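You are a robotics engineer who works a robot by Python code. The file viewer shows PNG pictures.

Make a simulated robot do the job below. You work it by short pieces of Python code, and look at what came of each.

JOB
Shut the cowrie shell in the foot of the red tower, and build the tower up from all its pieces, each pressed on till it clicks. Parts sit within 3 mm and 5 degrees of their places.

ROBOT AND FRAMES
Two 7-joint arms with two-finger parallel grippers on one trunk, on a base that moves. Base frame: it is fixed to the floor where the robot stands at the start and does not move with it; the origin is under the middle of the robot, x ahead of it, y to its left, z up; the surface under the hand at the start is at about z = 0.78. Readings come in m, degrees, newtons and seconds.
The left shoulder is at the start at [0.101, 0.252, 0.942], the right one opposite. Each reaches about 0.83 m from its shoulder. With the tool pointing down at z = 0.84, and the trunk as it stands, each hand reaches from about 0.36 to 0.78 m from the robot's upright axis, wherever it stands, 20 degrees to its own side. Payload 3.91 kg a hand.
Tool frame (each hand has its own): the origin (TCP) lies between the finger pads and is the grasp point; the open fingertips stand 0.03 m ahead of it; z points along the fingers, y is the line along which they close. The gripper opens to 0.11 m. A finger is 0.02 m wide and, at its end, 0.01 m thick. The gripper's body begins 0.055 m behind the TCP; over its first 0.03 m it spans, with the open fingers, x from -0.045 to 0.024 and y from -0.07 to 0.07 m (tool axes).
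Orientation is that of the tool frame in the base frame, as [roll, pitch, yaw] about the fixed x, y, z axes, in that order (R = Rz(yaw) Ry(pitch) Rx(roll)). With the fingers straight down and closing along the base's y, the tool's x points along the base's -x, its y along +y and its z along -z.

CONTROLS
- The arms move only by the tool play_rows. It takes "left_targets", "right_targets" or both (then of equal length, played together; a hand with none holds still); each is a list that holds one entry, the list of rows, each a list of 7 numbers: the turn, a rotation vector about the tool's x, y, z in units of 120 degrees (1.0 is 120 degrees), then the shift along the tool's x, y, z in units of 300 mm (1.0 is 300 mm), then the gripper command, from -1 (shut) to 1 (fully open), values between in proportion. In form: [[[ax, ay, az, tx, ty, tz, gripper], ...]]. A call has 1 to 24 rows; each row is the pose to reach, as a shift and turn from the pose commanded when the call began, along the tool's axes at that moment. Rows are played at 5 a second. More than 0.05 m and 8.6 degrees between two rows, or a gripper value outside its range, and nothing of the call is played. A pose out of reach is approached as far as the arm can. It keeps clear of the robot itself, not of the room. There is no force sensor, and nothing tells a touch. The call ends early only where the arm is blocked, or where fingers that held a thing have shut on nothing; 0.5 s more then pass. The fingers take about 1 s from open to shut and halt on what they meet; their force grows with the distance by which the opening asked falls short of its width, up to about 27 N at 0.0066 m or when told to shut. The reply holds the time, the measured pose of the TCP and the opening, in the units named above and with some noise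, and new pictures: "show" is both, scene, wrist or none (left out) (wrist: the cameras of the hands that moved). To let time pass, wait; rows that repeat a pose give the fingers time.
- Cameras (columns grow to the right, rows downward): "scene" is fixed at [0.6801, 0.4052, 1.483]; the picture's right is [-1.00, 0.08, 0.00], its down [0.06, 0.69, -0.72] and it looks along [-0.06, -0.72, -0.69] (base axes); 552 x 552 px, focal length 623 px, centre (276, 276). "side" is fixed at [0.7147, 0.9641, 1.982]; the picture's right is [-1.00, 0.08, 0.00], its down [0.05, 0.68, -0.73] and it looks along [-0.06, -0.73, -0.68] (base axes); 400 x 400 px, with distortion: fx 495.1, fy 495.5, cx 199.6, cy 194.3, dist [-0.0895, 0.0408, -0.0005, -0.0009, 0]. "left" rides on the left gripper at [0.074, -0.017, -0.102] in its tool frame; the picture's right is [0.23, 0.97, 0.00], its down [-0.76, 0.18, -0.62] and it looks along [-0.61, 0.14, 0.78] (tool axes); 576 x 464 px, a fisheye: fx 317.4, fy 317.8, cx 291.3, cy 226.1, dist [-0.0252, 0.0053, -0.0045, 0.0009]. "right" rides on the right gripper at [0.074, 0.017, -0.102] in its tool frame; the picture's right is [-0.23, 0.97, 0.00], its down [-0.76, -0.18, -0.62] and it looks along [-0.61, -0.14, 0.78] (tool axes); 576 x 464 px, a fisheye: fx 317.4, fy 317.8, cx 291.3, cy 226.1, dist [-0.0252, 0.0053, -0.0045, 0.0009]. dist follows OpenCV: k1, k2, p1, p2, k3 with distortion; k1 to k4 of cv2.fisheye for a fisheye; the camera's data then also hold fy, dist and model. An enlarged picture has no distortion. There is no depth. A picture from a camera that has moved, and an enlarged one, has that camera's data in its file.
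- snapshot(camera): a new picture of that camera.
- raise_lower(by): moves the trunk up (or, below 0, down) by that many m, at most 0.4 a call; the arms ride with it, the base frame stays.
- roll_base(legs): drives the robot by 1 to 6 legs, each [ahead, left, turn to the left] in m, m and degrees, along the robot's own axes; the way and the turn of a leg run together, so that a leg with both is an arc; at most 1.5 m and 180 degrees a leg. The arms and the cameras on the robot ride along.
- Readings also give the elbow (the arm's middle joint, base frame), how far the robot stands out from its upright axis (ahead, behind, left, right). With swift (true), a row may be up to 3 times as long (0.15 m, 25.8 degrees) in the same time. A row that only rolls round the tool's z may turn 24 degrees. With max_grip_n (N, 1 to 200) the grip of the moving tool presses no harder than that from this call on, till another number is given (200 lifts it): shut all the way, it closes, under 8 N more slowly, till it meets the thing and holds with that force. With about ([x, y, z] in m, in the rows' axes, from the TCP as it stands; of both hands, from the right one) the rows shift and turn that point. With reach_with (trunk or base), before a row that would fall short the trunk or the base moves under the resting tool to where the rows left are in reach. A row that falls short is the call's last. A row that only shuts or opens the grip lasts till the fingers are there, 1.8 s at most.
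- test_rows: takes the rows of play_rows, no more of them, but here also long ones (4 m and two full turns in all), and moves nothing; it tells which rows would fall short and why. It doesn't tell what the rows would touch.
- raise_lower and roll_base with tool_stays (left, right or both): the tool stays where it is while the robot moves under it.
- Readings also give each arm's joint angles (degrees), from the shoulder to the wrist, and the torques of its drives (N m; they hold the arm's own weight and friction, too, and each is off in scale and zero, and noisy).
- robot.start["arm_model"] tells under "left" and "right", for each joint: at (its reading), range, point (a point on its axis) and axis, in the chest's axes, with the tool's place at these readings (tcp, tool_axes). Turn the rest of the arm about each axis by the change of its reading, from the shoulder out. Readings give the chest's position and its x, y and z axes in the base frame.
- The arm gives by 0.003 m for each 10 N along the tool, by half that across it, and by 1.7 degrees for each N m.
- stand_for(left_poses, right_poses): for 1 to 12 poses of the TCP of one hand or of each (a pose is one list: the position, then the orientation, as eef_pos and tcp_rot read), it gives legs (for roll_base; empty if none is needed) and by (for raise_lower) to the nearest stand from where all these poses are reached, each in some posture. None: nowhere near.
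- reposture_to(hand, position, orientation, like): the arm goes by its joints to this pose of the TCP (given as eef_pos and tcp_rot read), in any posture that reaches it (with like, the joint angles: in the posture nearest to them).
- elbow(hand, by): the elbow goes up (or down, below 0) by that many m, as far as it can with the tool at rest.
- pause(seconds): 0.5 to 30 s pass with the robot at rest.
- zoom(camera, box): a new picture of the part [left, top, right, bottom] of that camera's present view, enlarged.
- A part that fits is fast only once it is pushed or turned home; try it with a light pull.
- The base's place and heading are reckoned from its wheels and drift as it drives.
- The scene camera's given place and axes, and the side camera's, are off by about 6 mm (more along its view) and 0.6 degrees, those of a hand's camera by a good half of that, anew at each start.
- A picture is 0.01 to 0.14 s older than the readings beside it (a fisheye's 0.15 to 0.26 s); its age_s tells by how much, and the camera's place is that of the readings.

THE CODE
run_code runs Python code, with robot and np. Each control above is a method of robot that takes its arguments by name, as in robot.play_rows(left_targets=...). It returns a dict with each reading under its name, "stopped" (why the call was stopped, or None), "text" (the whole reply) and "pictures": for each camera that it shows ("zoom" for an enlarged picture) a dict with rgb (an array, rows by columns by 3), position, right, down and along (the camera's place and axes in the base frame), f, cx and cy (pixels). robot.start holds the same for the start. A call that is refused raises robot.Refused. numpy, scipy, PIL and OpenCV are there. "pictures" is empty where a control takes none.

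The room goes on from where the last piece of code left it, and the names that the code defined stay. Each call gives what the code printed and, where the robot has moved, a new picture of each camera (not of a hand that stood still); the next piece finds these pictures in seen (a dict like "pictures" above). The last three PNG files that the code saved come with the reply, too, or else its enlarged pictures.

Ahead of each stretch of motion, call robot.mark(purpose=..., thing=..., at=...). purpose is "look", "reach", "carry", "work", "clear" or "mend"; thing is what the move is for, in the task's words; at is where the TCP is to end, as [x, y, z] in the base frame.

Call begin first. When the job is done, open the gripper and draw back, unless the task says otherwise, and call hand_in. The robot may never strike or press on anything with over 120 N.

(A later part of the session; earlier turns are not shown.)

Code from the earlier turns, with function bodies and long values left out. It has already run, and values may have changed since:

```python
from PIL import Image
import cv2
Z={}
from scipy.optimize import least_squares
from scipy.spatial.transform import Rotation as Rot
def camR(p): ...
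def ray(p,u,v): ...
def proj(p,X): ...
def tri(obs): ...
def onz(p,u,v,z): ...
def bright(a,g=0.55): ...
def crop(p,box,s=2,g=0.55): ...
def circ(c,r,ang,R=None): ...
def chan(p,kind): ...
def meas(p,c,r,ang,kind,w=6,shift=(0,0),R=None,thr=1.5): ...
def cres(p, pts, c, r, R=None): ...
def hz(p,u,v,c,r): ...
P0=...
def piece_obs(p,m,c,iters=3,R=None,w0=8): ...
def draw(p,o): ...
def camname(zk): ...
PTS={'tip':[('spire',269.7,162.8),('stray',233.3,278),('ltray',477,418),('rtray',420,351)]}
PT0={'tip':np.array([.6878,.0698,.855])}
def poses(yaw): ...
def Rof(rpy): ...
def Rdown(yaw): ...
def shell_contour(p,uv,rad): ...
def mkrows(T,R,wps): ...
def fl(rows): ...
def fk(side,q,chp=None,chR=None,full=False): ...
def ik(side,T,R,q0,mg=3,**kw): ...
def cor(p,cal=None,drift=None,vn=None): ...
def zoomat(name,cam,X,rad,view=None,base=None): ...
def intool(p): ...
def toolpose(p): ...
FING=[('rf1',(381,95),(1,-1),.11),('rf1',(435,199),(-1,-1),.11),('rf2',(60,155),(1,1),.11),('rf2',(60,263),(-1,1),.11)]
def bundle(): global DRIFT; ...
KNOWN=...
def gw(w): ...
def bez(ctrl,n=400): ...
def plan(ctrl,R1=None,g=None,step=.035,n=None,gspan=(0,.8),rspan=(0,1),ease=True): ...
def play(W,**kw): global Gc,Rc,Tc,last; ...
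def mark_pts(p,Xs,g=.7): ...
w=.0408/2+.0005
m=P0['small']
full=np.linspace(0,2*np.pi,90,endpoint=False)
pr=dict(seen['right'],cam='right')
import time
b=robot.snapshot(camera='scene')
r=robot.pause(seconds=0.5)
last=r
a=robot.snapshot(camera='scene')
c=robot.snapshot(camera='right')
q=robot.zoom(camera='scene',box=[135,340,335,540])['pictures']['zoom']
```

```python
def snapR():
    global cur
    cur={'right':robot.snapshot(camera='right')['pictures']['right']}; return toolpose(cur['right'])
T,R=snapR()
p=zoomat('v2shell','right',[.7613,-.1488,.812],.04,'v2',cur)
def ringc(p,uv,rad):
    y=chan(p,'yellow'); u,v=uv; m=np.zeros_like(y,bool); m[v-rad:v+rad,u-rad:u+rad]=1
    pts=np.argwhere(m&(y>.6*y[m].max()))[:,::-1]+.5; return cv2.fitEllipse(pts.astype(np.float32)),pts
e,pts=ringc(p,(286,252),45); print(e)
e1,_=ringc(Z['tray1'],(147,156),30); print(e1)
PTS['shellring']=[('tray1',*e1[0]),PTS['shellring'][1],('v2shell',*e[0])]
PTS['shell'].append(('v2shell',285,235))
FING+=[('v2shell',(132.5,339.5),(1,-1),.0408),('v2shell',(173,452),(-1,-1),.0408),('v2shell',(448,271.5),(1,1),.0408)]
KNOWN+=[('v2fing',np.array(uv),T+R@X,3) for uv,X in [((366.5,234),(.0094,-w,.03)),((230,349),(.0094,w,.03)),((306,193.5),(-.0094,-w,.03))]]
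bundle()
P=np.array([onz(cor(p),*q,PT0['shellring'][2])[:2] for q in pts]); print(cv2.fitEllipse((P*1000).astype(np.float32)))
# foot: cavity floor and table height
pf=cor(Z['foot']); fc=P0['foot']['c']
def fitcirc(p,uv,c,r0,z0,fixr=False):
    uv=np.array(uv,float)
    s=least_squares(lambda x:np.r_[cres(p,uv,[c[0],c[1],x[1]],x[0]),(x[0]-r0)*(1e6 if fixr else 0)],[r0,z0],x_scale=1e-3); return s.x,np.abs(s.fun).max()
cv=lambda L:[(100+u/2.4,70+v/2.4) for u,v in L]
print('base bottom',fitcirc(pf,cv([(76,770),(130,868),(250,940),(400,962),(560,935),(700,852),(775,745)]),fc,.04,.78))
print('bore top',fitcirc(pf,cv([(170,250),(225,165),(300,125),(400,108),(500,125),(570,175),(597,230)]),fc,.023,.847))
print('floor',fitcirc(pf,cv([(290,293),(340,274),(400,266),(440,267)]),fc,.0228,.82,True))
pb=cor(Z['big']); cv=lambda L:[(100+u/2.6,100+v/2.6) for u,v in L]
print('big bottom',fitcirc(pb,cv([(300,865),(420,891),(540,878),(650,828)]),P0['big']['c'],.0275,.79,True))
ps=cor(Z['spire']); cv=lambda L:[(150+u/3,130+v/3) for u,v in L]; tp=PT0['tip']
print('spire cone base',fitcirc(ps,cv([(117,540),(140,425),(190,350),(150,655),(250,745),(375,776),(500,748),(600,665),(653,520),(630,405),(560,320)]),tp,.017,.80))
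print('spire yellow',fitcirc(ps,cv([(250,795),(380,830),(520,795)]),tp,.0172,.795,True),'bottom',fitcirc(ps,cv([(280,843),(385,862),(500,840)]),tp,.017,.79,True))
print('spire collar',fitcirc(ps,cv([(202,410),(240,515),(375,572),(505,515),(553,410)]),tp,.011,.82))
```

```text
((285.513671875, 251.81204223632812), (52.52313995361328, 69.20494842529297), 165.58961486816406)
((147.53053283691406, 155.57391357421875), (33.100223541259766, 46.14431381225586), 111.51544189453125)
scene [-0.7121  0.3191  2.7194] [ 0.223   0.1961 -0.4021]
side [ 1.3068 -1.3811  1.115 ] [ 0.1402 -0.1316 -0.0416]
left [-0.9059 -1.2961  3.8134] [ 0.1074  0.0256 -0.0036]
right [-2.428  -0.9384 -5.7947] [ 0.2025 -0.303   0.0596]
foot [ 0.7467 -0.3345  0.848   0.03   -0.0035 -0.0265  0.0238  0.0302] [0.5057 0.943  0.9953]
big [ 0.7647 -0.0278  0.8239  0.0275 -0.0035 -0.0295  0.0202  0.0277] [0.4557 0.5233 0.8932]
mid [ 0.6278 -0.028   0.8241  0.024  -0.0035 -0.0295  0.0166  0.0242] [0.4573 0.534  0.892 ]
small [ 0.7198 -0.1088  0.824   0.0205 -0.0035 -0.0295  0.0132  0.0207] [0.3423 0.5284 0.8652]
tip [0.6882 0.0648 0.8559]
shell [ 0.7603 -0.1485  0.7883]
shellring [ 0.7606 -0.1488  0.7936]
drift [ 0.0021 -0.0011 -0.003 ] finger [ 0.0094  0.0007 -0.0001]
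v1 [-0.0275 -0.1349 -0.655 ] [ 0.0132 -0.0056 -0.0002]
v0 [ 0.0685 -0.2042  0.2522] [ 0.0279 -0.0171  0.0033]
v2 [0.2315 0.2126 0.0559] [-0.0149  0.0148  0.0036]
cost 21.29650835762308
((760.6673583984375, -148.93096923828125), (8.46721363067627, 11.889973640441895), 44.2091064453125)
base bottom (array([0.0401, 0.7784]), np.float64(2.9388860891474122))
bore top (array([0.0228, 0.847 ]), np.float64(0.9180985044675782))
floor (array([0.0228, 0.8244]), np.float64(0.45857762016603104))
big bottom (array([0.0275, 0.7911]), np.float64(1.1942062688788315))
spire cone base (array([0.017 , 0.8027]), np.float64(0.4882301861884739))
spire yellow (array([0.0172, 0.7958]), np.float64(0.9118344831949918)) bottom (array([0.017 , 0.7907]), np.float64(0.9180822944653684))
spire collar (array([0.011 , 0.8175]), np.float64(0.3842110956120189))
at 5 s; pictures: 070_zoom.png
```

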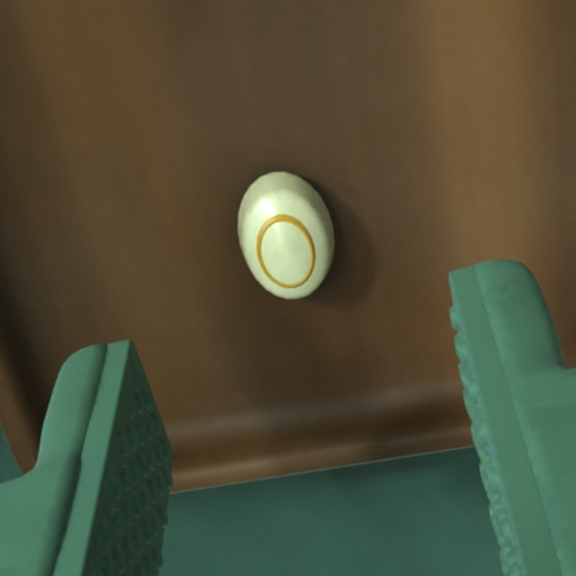

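```python
for uv in [(1130,738),(1150,735)]:
    o,d=ray(cor(intool(Z['v2shell'])),uv[0]/2,uv[1]/2); print('step',o+d*(.008-o[0])/d[0])
for uv in [(192,224),(241,225),(130,150)]:
    o,d=ray(cor(intool(Z['rf2'])),*uv); print('step',o+d*(.0085-o[0])/d[0])
Tc,Rc=T.copy(),R.copy()
tgt=np.array([.7605,-.1487,.8148])
robot.mark(purpose='reach',thing='cowrie shell',at=tgt.tolist())
W=plan([tgt],Rdown(135),gw(.028),n=4)
W.append((tgt,Rdown(135),-1))
play(W,max_grip_n=10)
T,R=snapR(); print(T)
zoomat('t1','right',T-[0,0,.025],.035,None,cur); zoomat('t2','scene',T-[0,0,.02],.04);
```

```text
step [0.008  0.031  0.0043]
step [0.008  0.0321 0.0042]
step [0.0085 0.0653 0.005 ]
step [0.0085 0.0702 0.0025]
step [0.0085 0.0657 0.0287]
stopped None | cmd [ 0.7605 -0.1487  0.8148] err mm [ 0.2 -0.4  2.5] rot err [ 0.07 -0.21  0.2 ] grip 0.0142 
   q [10.8, 129.4, 16.8, 107.8, 120.0, -65.4, 85.9] tau [9.49, 9.68, 9.68, -3.47, -0.07, 0.01, -0.02] chest [0.2627, 0.1348, 0.9539] elbow [0.5246, -0.3197, 1.1246]
[ 0.7608 -0.1499  0.8156]
at 8 s; pictures: scene, right, side, 073_zoom.png, 074_zoom.png
```

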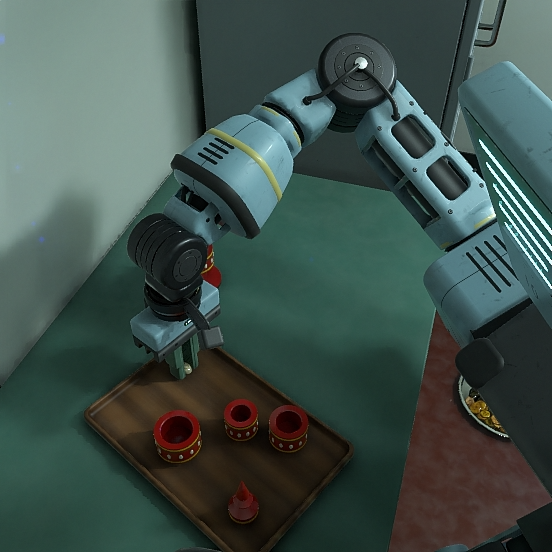

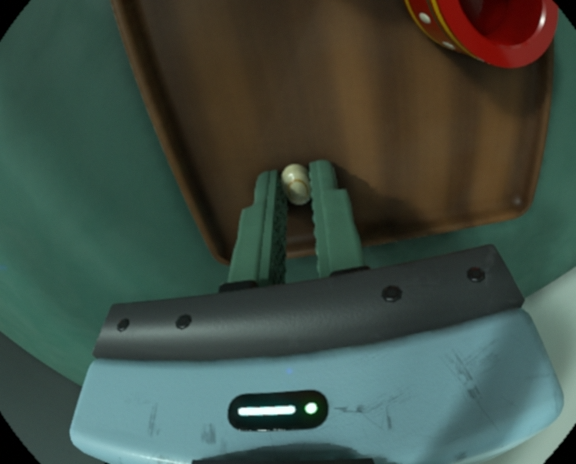

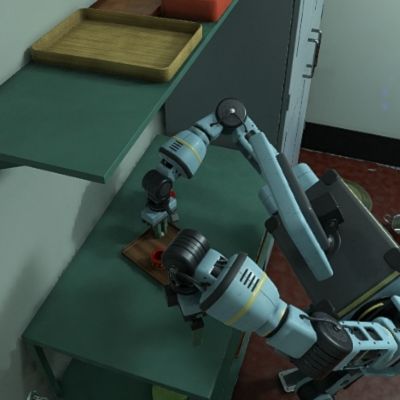

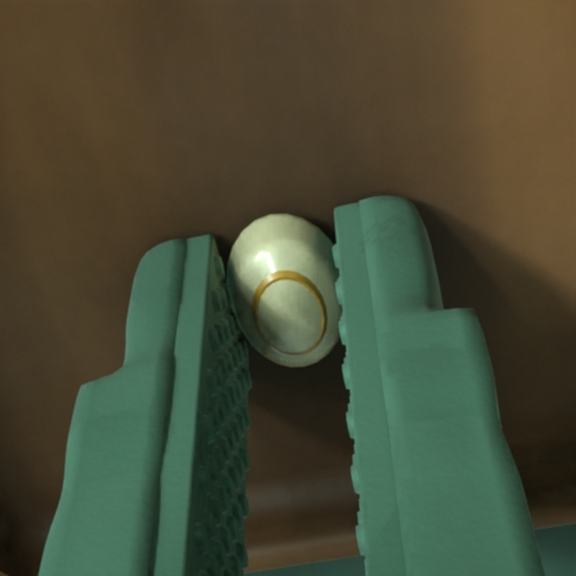

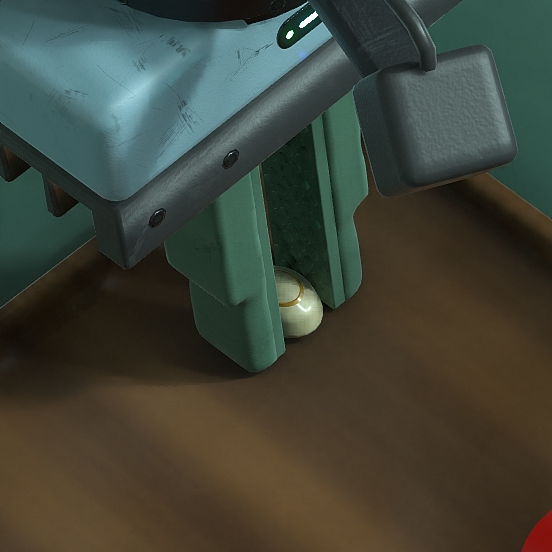

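```python
fc=P0['foot']['c']; tgt=np.array([fc[0],fc[1],.895])
robot.mark(purpose='carry',thing='cowrie shell',at=[float(fc[0]),float(fc[1]),.858])
W=plan([Tc+[0,0,.12],tgt+[0,0,.06],tgt],Rdown(145)); W.append(W[-1]); play(W)
T,R=snapR(); print(T)
p=zoomat('v3foot','right',fc,.045,'v3',cur)
Image.fromarray(mark_pts(p,list(circ(fc,.03,full[::5]))+list(circ(fc,.0238,full[::5])))).resize((1152,1152),Image.BICUBIC).save('a.png')
p=zoomat('t2','scene',fc+[0,0,.01],.05)
Image.fromarray(mark_pts(p,list(circ(fc,.03,full[::5]))+[T+R@(.0094,s*.0078,.03) for s in(-1,1)])).resize((1104,1104),Image.BICUBIC).save('b.png')
```

```text
stopped None | cmd [ 0.7467 -0.3345  0.895 ] err mm [-0.5  0.5  2.2] rot err [-0.03 -0.22  0.  ] grip 0.0142 
   q [39.9, 111.9, 1.6, 92.3, 111.9, -91.4, 52.0] tau [6.52, 16.37, 11.39, -3.04, -0.05, -0.03, 0.01] chest [0.2627, 0.1348, 0.954] elbow [0.4462, -0.3978, 1.0676]
[ 0.746  -0.3368  0.8967]
[406.7 410.7] [442.2 368.4] [461.3 316.3] [460.1 259.6] [436.2 205.3] [390.8 161.8] [329.2 136.6] [260.8 134.6] [196.5 156.4] [146.3 197.6] [116.6 250.7] [109.4 307.5] [123.4 360.8] [154.8 404.9] [199.  436.4] [251.  453.3] [306.2 454.5] [359.7 440. ] [383.1 391.4] [410.9 357.1] [425.2 315.4] [423.1 270.7] [403.4 228.6] [367.4 195.3] [319.5 176.2] [266.5 174.7] [216.5 191.2] [176.9 222.7] [152.7 263.8] [146.  308.4] [156.1 350.9] [180.5 386.7] [215.7 412.5] [257.7 426.3] [302.4 427.4] [345.5 415.5] 
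[165.9 313.4] [171.6 339.4] [191.1 361.9] [222.1 378. ] [260.8 385.5] [302.4 383.5] [341.4 372.1] [373. 353.] [393.3 328.6] [400.  302.1] [392.7 276.7] [372.4 255.2] [341.9 240.3] [304.6 233.4] [264.8 235.2] [227.1 245.7] [195.7 263.6] [174.4 287.1] [327.3 241.7] [291.5 275.7]
at 11 s; pictures: scene, right, side, a.png, b.png
```

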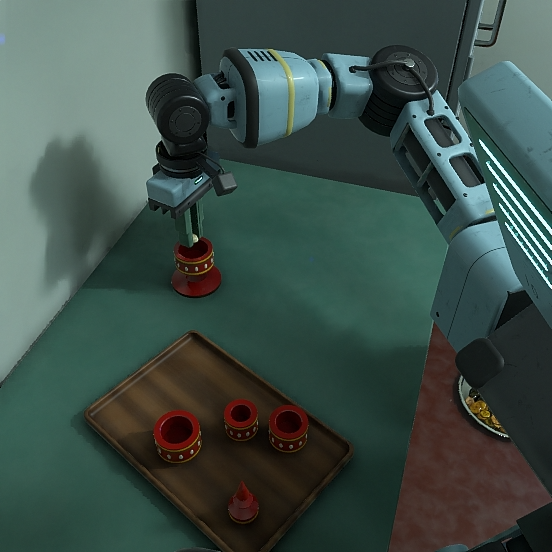

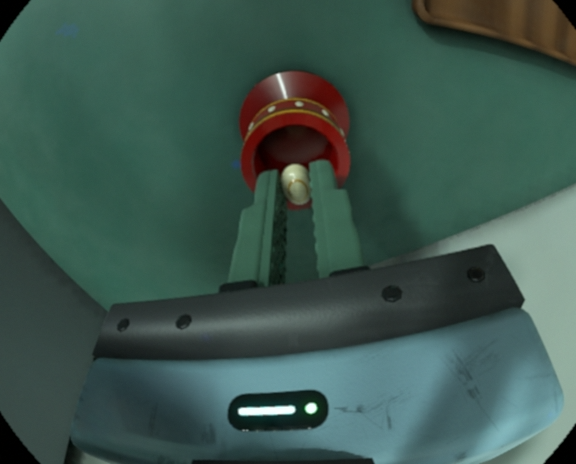

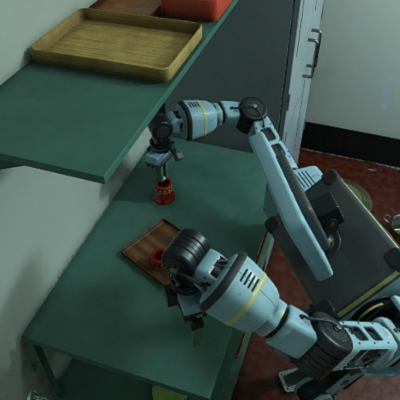

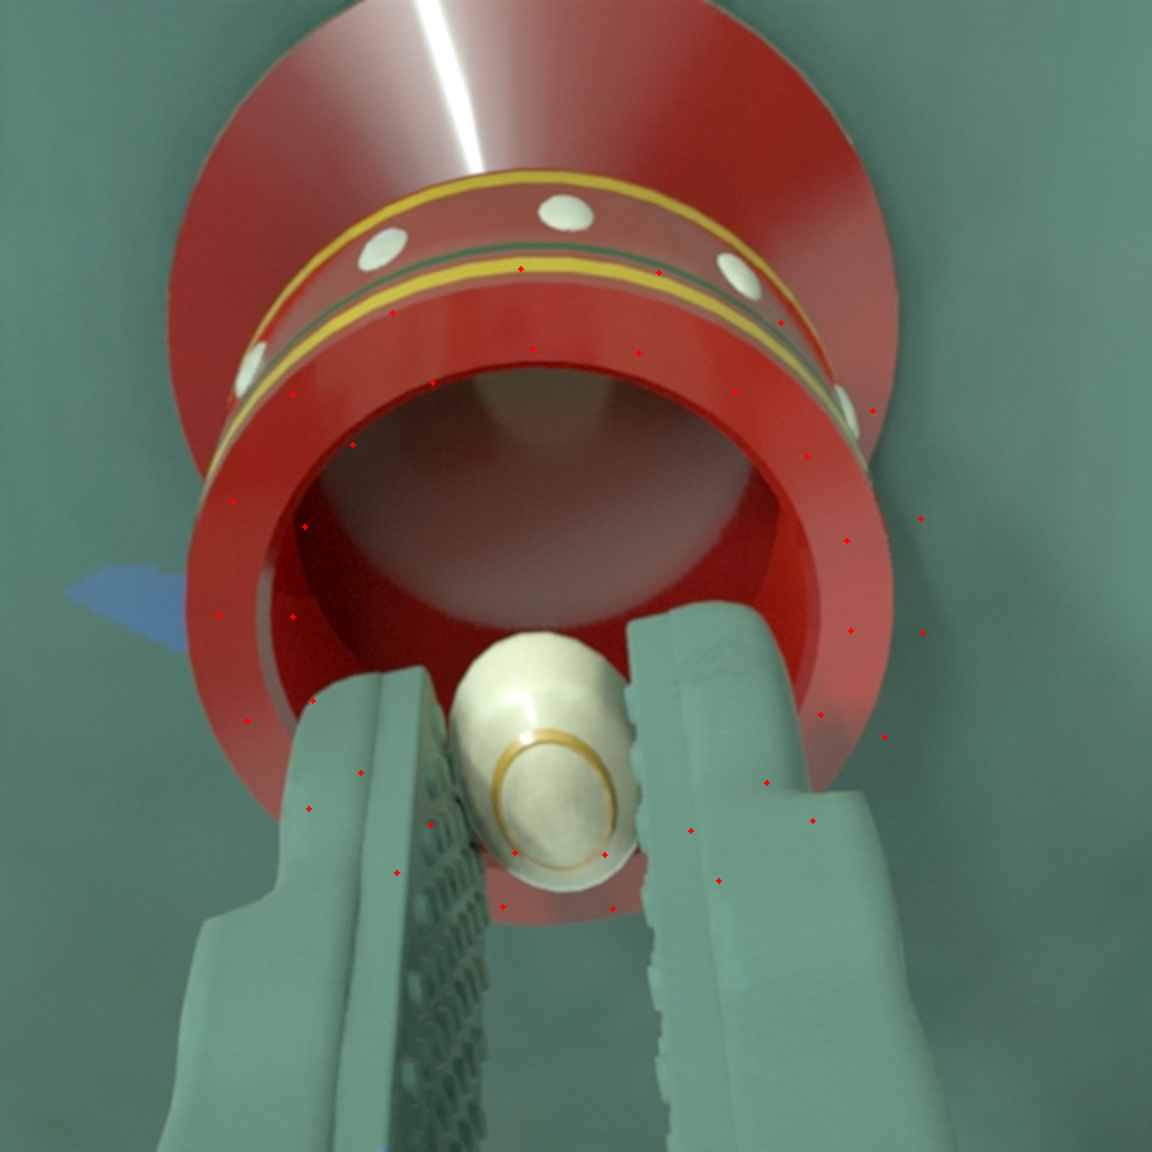

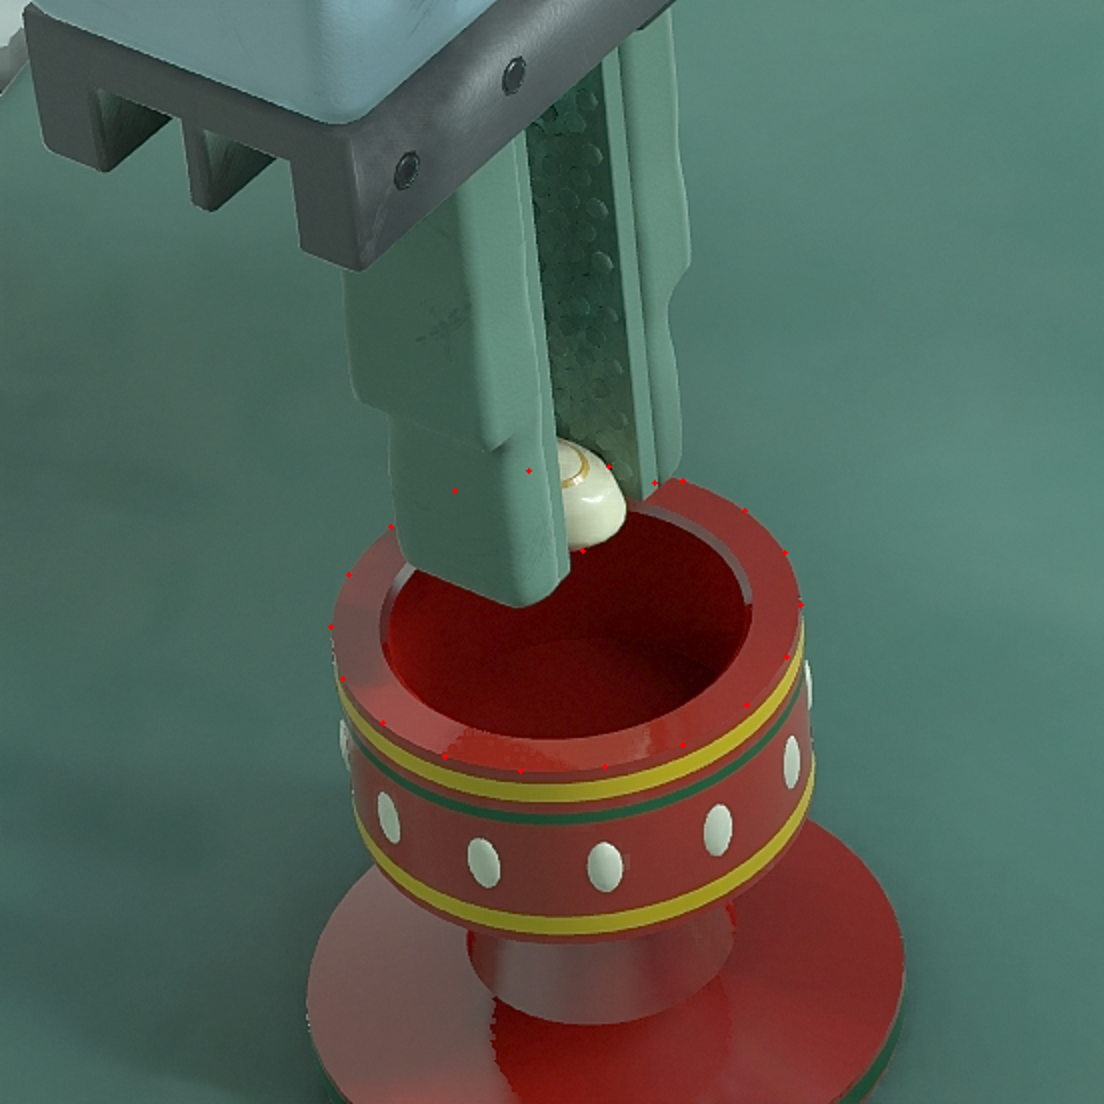

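```python
print(toolpose(seen['right'])[0],snapR()[0],last['right_eef_pos'])
def fit_fixed(p,o,m,c,R=None,tilt=False,rprior=2.):
    R0=np.eye(3) if R is None else R
    def f(x):
        Rr=cv2.Rodrigues(np.r_[x[3:5],0])[0]@R0 if tilt else R0; r=[x[3:5]/np.radians(rprior)]
        for k,dz,rr,wt in [('y1',m.get('d1',0),m['ry'],1),('y2',m.get('d2',0),m['ry'],1),('top',0,m['r'],1),('in',0,m.get('ri',0),.15)]:
            if k in o and len(o[k]): r.append(wt*cres(p,o[k],x[:3]+Rr[:,2]*dz,rr,Rr))
        return np.concatenate(r)
    s=least_squares(f,np.r_[c,0,0],loss='cauchy',x_scale=1e-3); return s.x[:3],np.degrees(s.x[3:]),np.median(np.abs(s.fun))
p=cor(Z['v3foot']); o,c,mm=piece_obs(p,P0['foot'],onz(p,270,310,fc[2]),w0=6); print(c,{k:len(v) for k,v in o.items()})
c,_,e=fit_fixed(p,o,P0['foot'],c); print('foot rel to TCP (hand cam)',(c-T)*1000,e, fit_fixed(p,o,P0['foot'],c,tilt=True))
Image.fromarray(draw(p,o)).save('a.png')
# joint with the scene view of the finger corners
ps=cor(Z['t2']); rel=c-T
for uv,X in [((322.5,249.5),(.0094,-.0078,.03)),((285,285.5),(.0094,.0078,.03))]:
    o_,d_=ray(ps,*uv); Xw=fc-rel+R@X; v=Xw-o_; print('scene miss mm',1000*(v-d_*(v@d_)))
print('TCP in model frame',fc-rel,'cmd',Tc,Rot.from_matrix(R).as_euler('xyz',degrees=True))
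```

```text
[ 0.746  -0.3368  0.8967] [ 0.746  -0.3368  0.8967] [0.7462, -0.334, 0.8972]
[ 0.745  -0.3369  0.8493] {'y1': 34, 'y2': 35, 'top': 26, 'in': 41}
foot rel to TCP (hand cam) [ -0.7837  -0.2754 -47.8277] 0.08357994042083677 (array([ 0.7452, -0.3371,  0.8489]), array([ 0.0402, -0.0099]), np.float64(0.08030535021160118))
scene miss mm [ 0.244   0.2631 -0.2946]
scene miss mm [-0.1589 -0.045   0.0372]
TCP in model frame [ 0.7475 -0.3342  0.8958] cmd [ 0.7467 -0.3345  0.895 ] [179.7952   0.2756 144.982 ]
at 11 s; pictures: a.png
```

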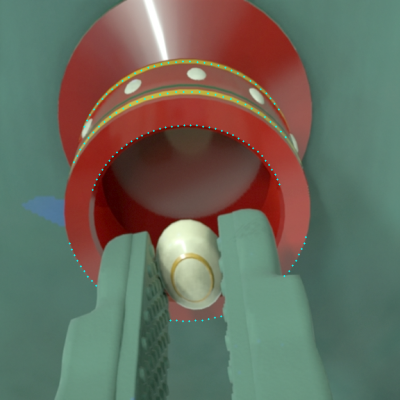

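```python
tgt=Tc+[-.0007,-.0003,-.0385]
robot.mark(purpose='carry',thing='cowrie shell',at=tgt.tolist())
W=plan([tgt],n=5); W.append(W[-1]); W.append((tgt,Rc,gw(.018))); play(W)
T,R=snapR(); print(T)
zoomat('t1','right',fc,.045,None,cur); zoomat('t2','scene',fc,.05);
```

```text
stopped None | cmd [ 0.746  -0.3348  0.8565] err mm [1.1 0.2 2.8] rot err [-0.15 -0.39  0.1 ] grip 0.0181 
   q [41.1, 108.4, -2.1, 95.2, 108.2, -88.4, 53.6] tau [6.3, 17.52, 11.68, -2.45, -0.05, -0.04, -0.03] chest [0.2627, 0.1348, 0.954] elbow [0.4397, -0.4066, 1.0486]
[ 0.7448 -0.3355  0.857 ]
at 13 s; pictures: scene, right, side, 084_zoom.png, 085_zoom.png
```

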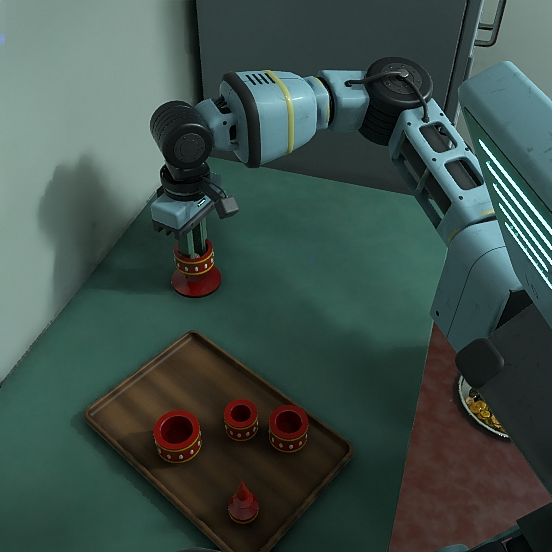

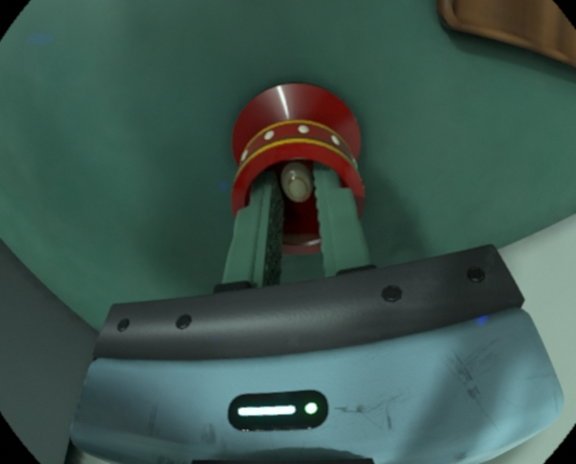

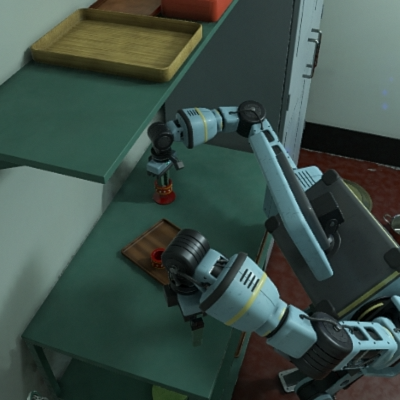

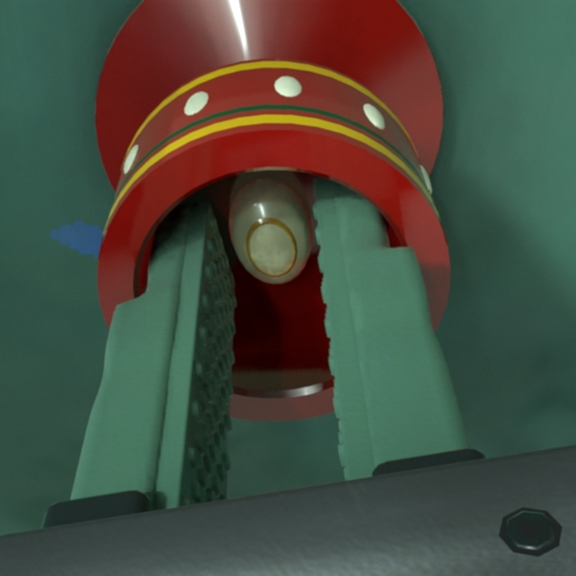

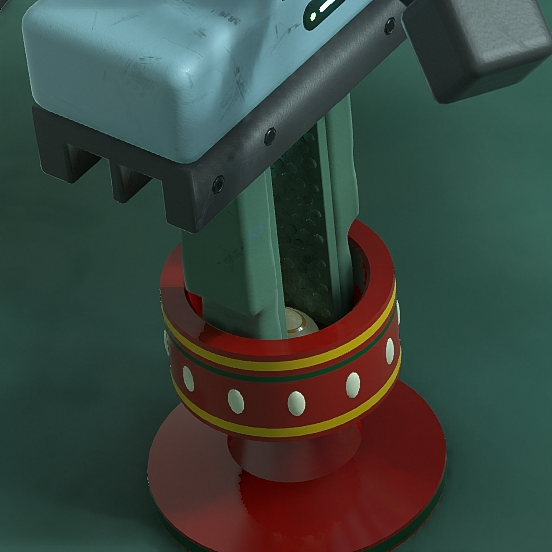

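```python
tgt=Tc+[0,0,.036]
robot.mark(purpose='clear',thing='cowrie shell',at=tgt.tolist())
play(plan([tgt],n=3))
bc=P0['big']['c']; tgt=np.array([bc[0],bc[1],.866])
robot.mark(purpose='reach',thing='widest tier of the red tower',at=[float(bc[0]),float(bc[1]),.828])
W=plan([Tc+[0,.03,.03],tgt+[0,0,.07],tgt],Rdown(155),gw(.076),gspan=(.1,.8),step=.04); W.append(W[-1]); play(W,max_grip_n=200)
T,R=snapR(); print(T)
def locate(pk,c,cam,name='t1',w0=14,rad=.05,tilt=False):
    m=P0[pk]; p=cor(zoomat(name,cam,np.array(c)-[0,0,.008],rad,None,cur if cam=='right' else None))
    o,c1,mm=piece_obs(p,m,c,w0=w0); o,c1,mm=piece_obs(p,m,c1,w0=5,iters=2)
    c2,_,e=fit_fixed(p,o,m,c1); tl=fit_fixed(p,o,m,c1,tilt=True)
    print(pk,cam,c2,'res',round(e,2),{k:len(v) for k,v in o.items()},'tilt fit',tl[0],tl[1]); return c2,p,o
c,p,o=locate('big',bc,'right'); print('rel',(c-T)*1000); rel=c-T
c2,p2,o2=locate('foot',fc,'scene','t2',w0=6)
Image.fromarray(np.hstack([draw(p,o),draw(p2,o2)])).resize((1400,700)).save('a.png')
```

```text
stopped None | cmd [ 0.746  -0.3348  0.8925] err mm [ 0.2 -0.3  2.5] rot err [-0.15 -0.39  0.1 ] grip 0.0181 
   q [40.4, 111.3, 1.4, 92.8, 111.3, -91.6, 52.3] tau [5.89, 16.15, 11.04, -2.45, -0.07, 0.04, -0.03] chest [0.2627, 0.1348, 0.954] elbow [0.4446, -0.401, 1.0629]
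stopped None | cmd [ 0.7647 -0.0278  0.866 ] err mm [-0.4  0.1  2.1] rot err [-0.13 -0.05 -0.  ] grip 0.0759 
   q [-3.0, 137.1, 44.2, 102.9, 121.1, -75.8, 81.3] tau [11.54, 5.33, 9.98, -3.81, -0.03, 0.08, -0.03] chest [0.2627, 0.1349, 0.9537] elbow [0.5775, -0.2633, 1.1197]
[ 0.7653 -0.0288  0.8676]
big right [ 0.7659 -0.0292  0.8244] res 0.1 {'y1': 37, 'y2': 30, 'top': 49, 'in': 20} tilt fit [ 0.7659 -0.0292  0.8244] [ 0.0079 -0.0498]
rel [  0.6154  -0.4291 -43.1664]
foot scene [ 0.7453 -0.3226  0.8577] res 0.0 {'y1': 0, 'y2': 0, 'top': 0, 'in': 3} tilt fit [ 0.7453 -0.3226  0.8577] [-0. -0.]
at 17 s; pictures: scene, right, side, a.png
```

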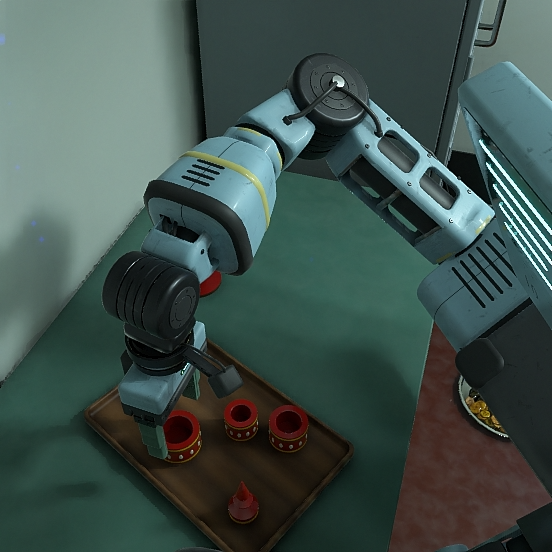

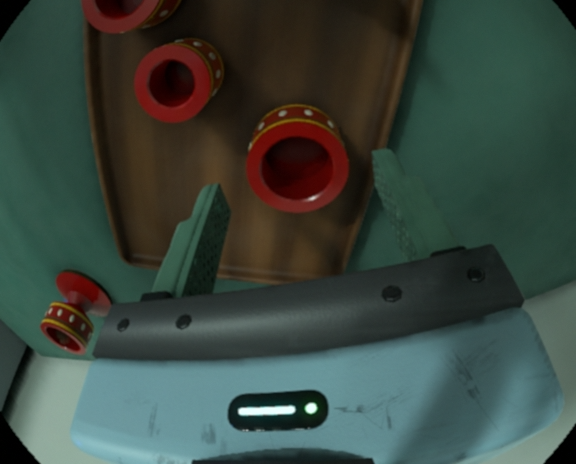

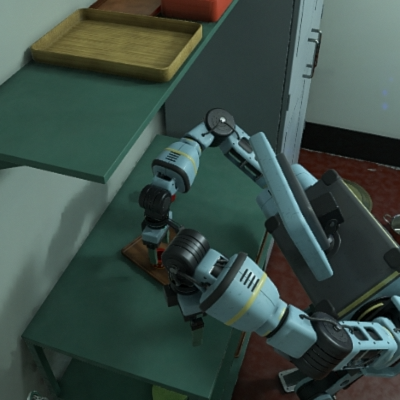

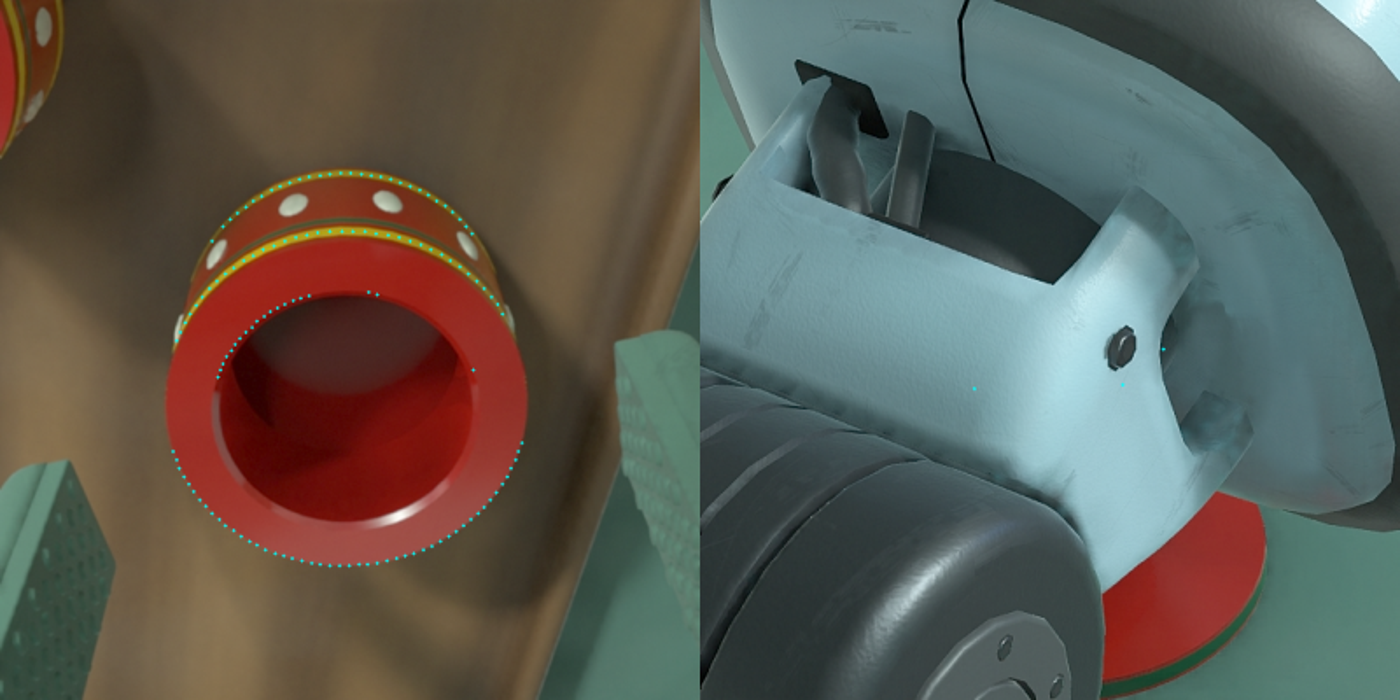

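```python
tgt=Tc+rel+[0,0,.006]
robot.mark(purpose='reach',thing='widest tier of the red tower',at=tgt.tolist())
W=plan([tgt],g=gw(.068),n=4); W.append((tgt,Rc,-1)); play(W)
T,R=snapR()
c,p,o=locate('big',T-[0,0,.006],'right'); HELD=R.T@(c-T); print('in tool',HELD*1000)
zoomat('t2','scene',c-[0,0,.01],.05)
Image.fromarray(np.hstack([draw(p,o),draw(Z['t2'],{})])).resize((1400,700)).save('a.png')
```

```text
stopped None | cmd [ 0.7653 -0.0283  0.8288] err mm [ 0.6 -0.3  1.3] rot err [-0.04 -0.09 -0.  ] grip 0.0543 
   q [-6.2, 136.9, 42.3, 104.8, 118.2, -71.1, 82.6] tau [11.79, 4.43, 10.23, -3.51, -0.06, 0.01, -0.05] chest [0.2628, 0.1348, 0.9537] elbow [0.5823, -0.263, 1.1065]
big right [ 0.7647 -0.0288  0.8233] res 0.14 {'y1': 34, 'y2': 31, 'top': 33, 'in': 29} tilt fit [ 0.7647 -0.0288  0.8233] [0.1077 0.0003]
in tool [0.436  0.0019 5.6518]
at 19 s; pictures: scene, right, side, a.png
```

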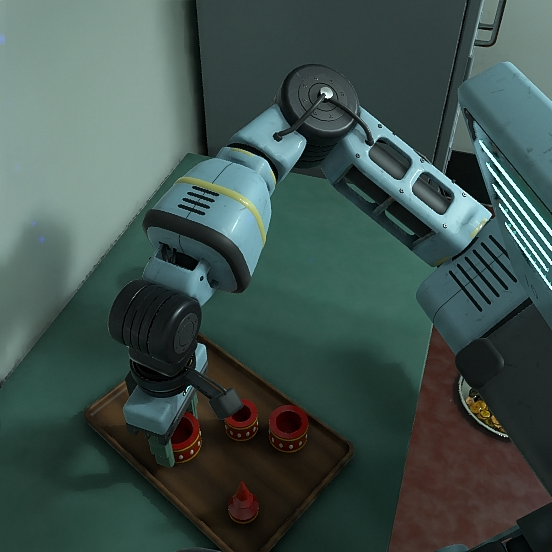

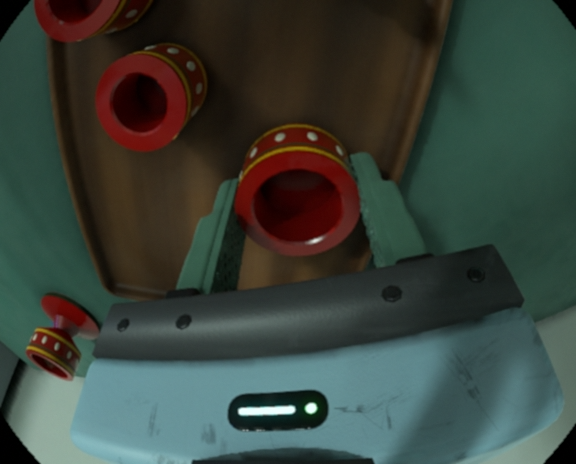

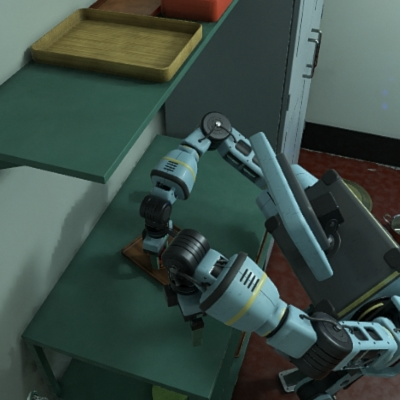

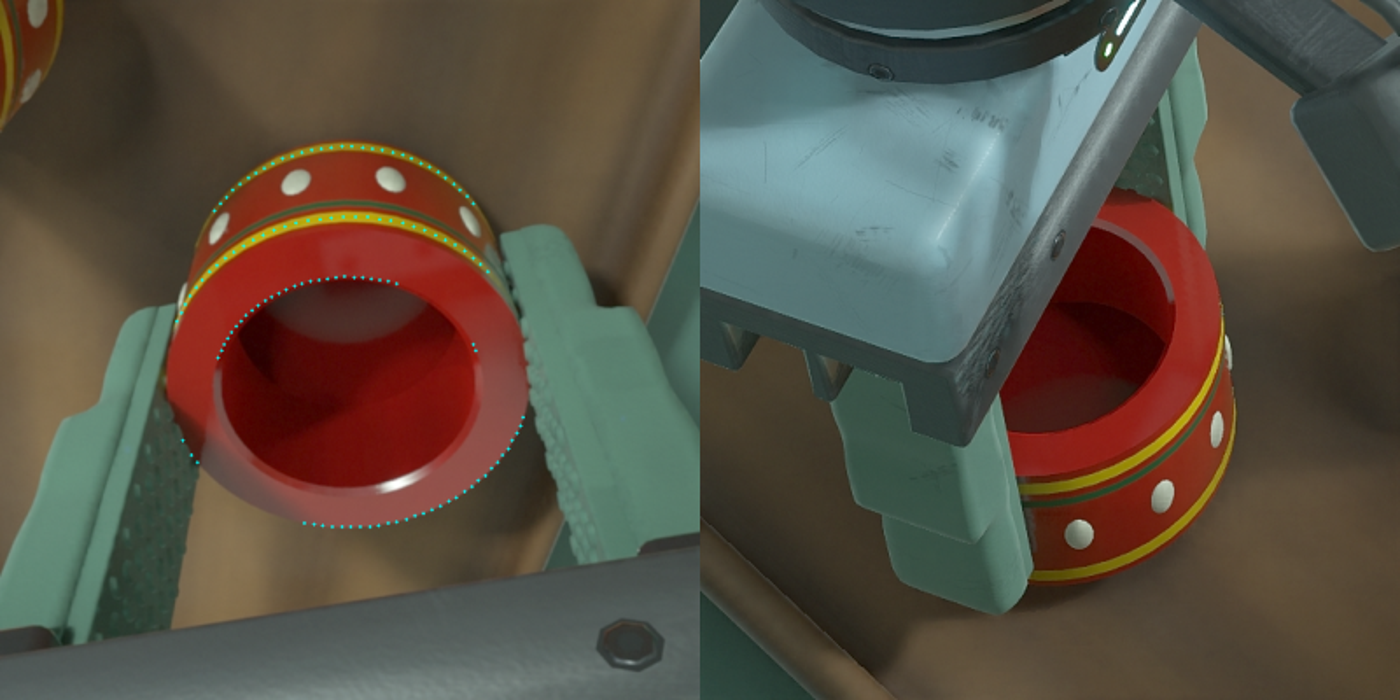

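```python
AX=np.array([.7462,-.3349]); Rtow=Rot.from_rotvec(np.radians([.05,.2,0])).as_matrix()@Rdown(145)
tgt=np.array([*AX,.907])
robot.mark(purpose='carry',thing='widest tier of the red tower',at=[*AX.tolist(),.886])
W=plan([Tc+[0,0,.13],tgt+[0,.02,.07],tgt],Rtow,step=.04); W.append(W[-1]); play(W)
T,R=snapR(); print(T)
ch,p,o=locate('big',T+R@HELD,'right'); print('in tool',R.T@(ch-T)*1000)
p=zoomat('t1','right',fc+[0,0,.005],.05,None,cur)
Image.fromarray(mark_pts(p,list(circ(fc,.03,full[::5])))).resize((1152,1152),Image.BICUBIC).save('a.png')
p=zoomat('t2','scene',fc+[0,0,.015],.055)
Image.fromarray(mark_pts(p,list(circ(fc,.03,full[::5]))+list(circ(ch,.0275,full[::5])))).resize((1104,1104),Image.BICUBIC).save('b.png')
```

```text
stopped None | cmd [ 0.7462 -0.3349  0.907 ] err mm [-1.1  0.6  1.1] rot err [ 0.39 -0.27  0.1 ] grip 0.0539 
   q [26.1, 99.4, 30.6, 91.2, 100.3, -106.9, 55.5] tau [6.66, 16.53, 11.24, -1.28, -0.11, 0.07, -0.09] chest [0.263, 0.1346, 0.9534] elbow [0.4644, -0.4112, 1.0019]
[ 0.745  -0.3383  0.9071]
big right [ 0.7448 -0.3379  0.9014] res 0.17 {'y1': 35, 'y2': 36, 'top': 47, 'in': 39} tilt fit [ 0.7447 -0.338   0.9015] [ 0.4696 -0.1088]
in tool [0.3822 0.1168 5.698 ]
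[387.7 395.3] [418.6 357.5] [435.2 311.3] [434.1 261.2] [413.5 213.4] [374.4 175.1] [321.4 153.1] [262.3 151.4] [206.8 170.4] [163.1 206.6] [136.9 253.4] [130.1 303.6] [141.7 350.9] [168.6 390.2] [206.8 418.3] [252.1 433.3] [300.2 434.4] [346.8 421.5] 
[165.9 331.4] [171.6 357.4] [191.1 379.9] [222.1 396. ] [260.8 403.5] [302.4 401.5] [341.4 390.1] [373. 371.] [393.3 346.6] [400.  320.1] [392.7 294.7] [372.4 273.2] [341.9 258.3] [304.6 251.4] [264.8 253.2] [227.1 263.7] [195.7 281.6] [174.4 305.1] [161.7 159.1] [167.1 182.6] [185.5 202.9] [214.9 217.4] [251.7 224.2] [291.2 222.3] [328.3 212.1] [358.3 194.9] [377.7 173. ] [384.2 149. ] [377.3 126.1] [358.2 106.7] [329.2  93.2] [293.7  86.9] [255.9  88.6] [220.  98.] [190.1 114.2] [169.8 135.4]
at 22 s; pictures: scene, right, side, a.png, b.png
```

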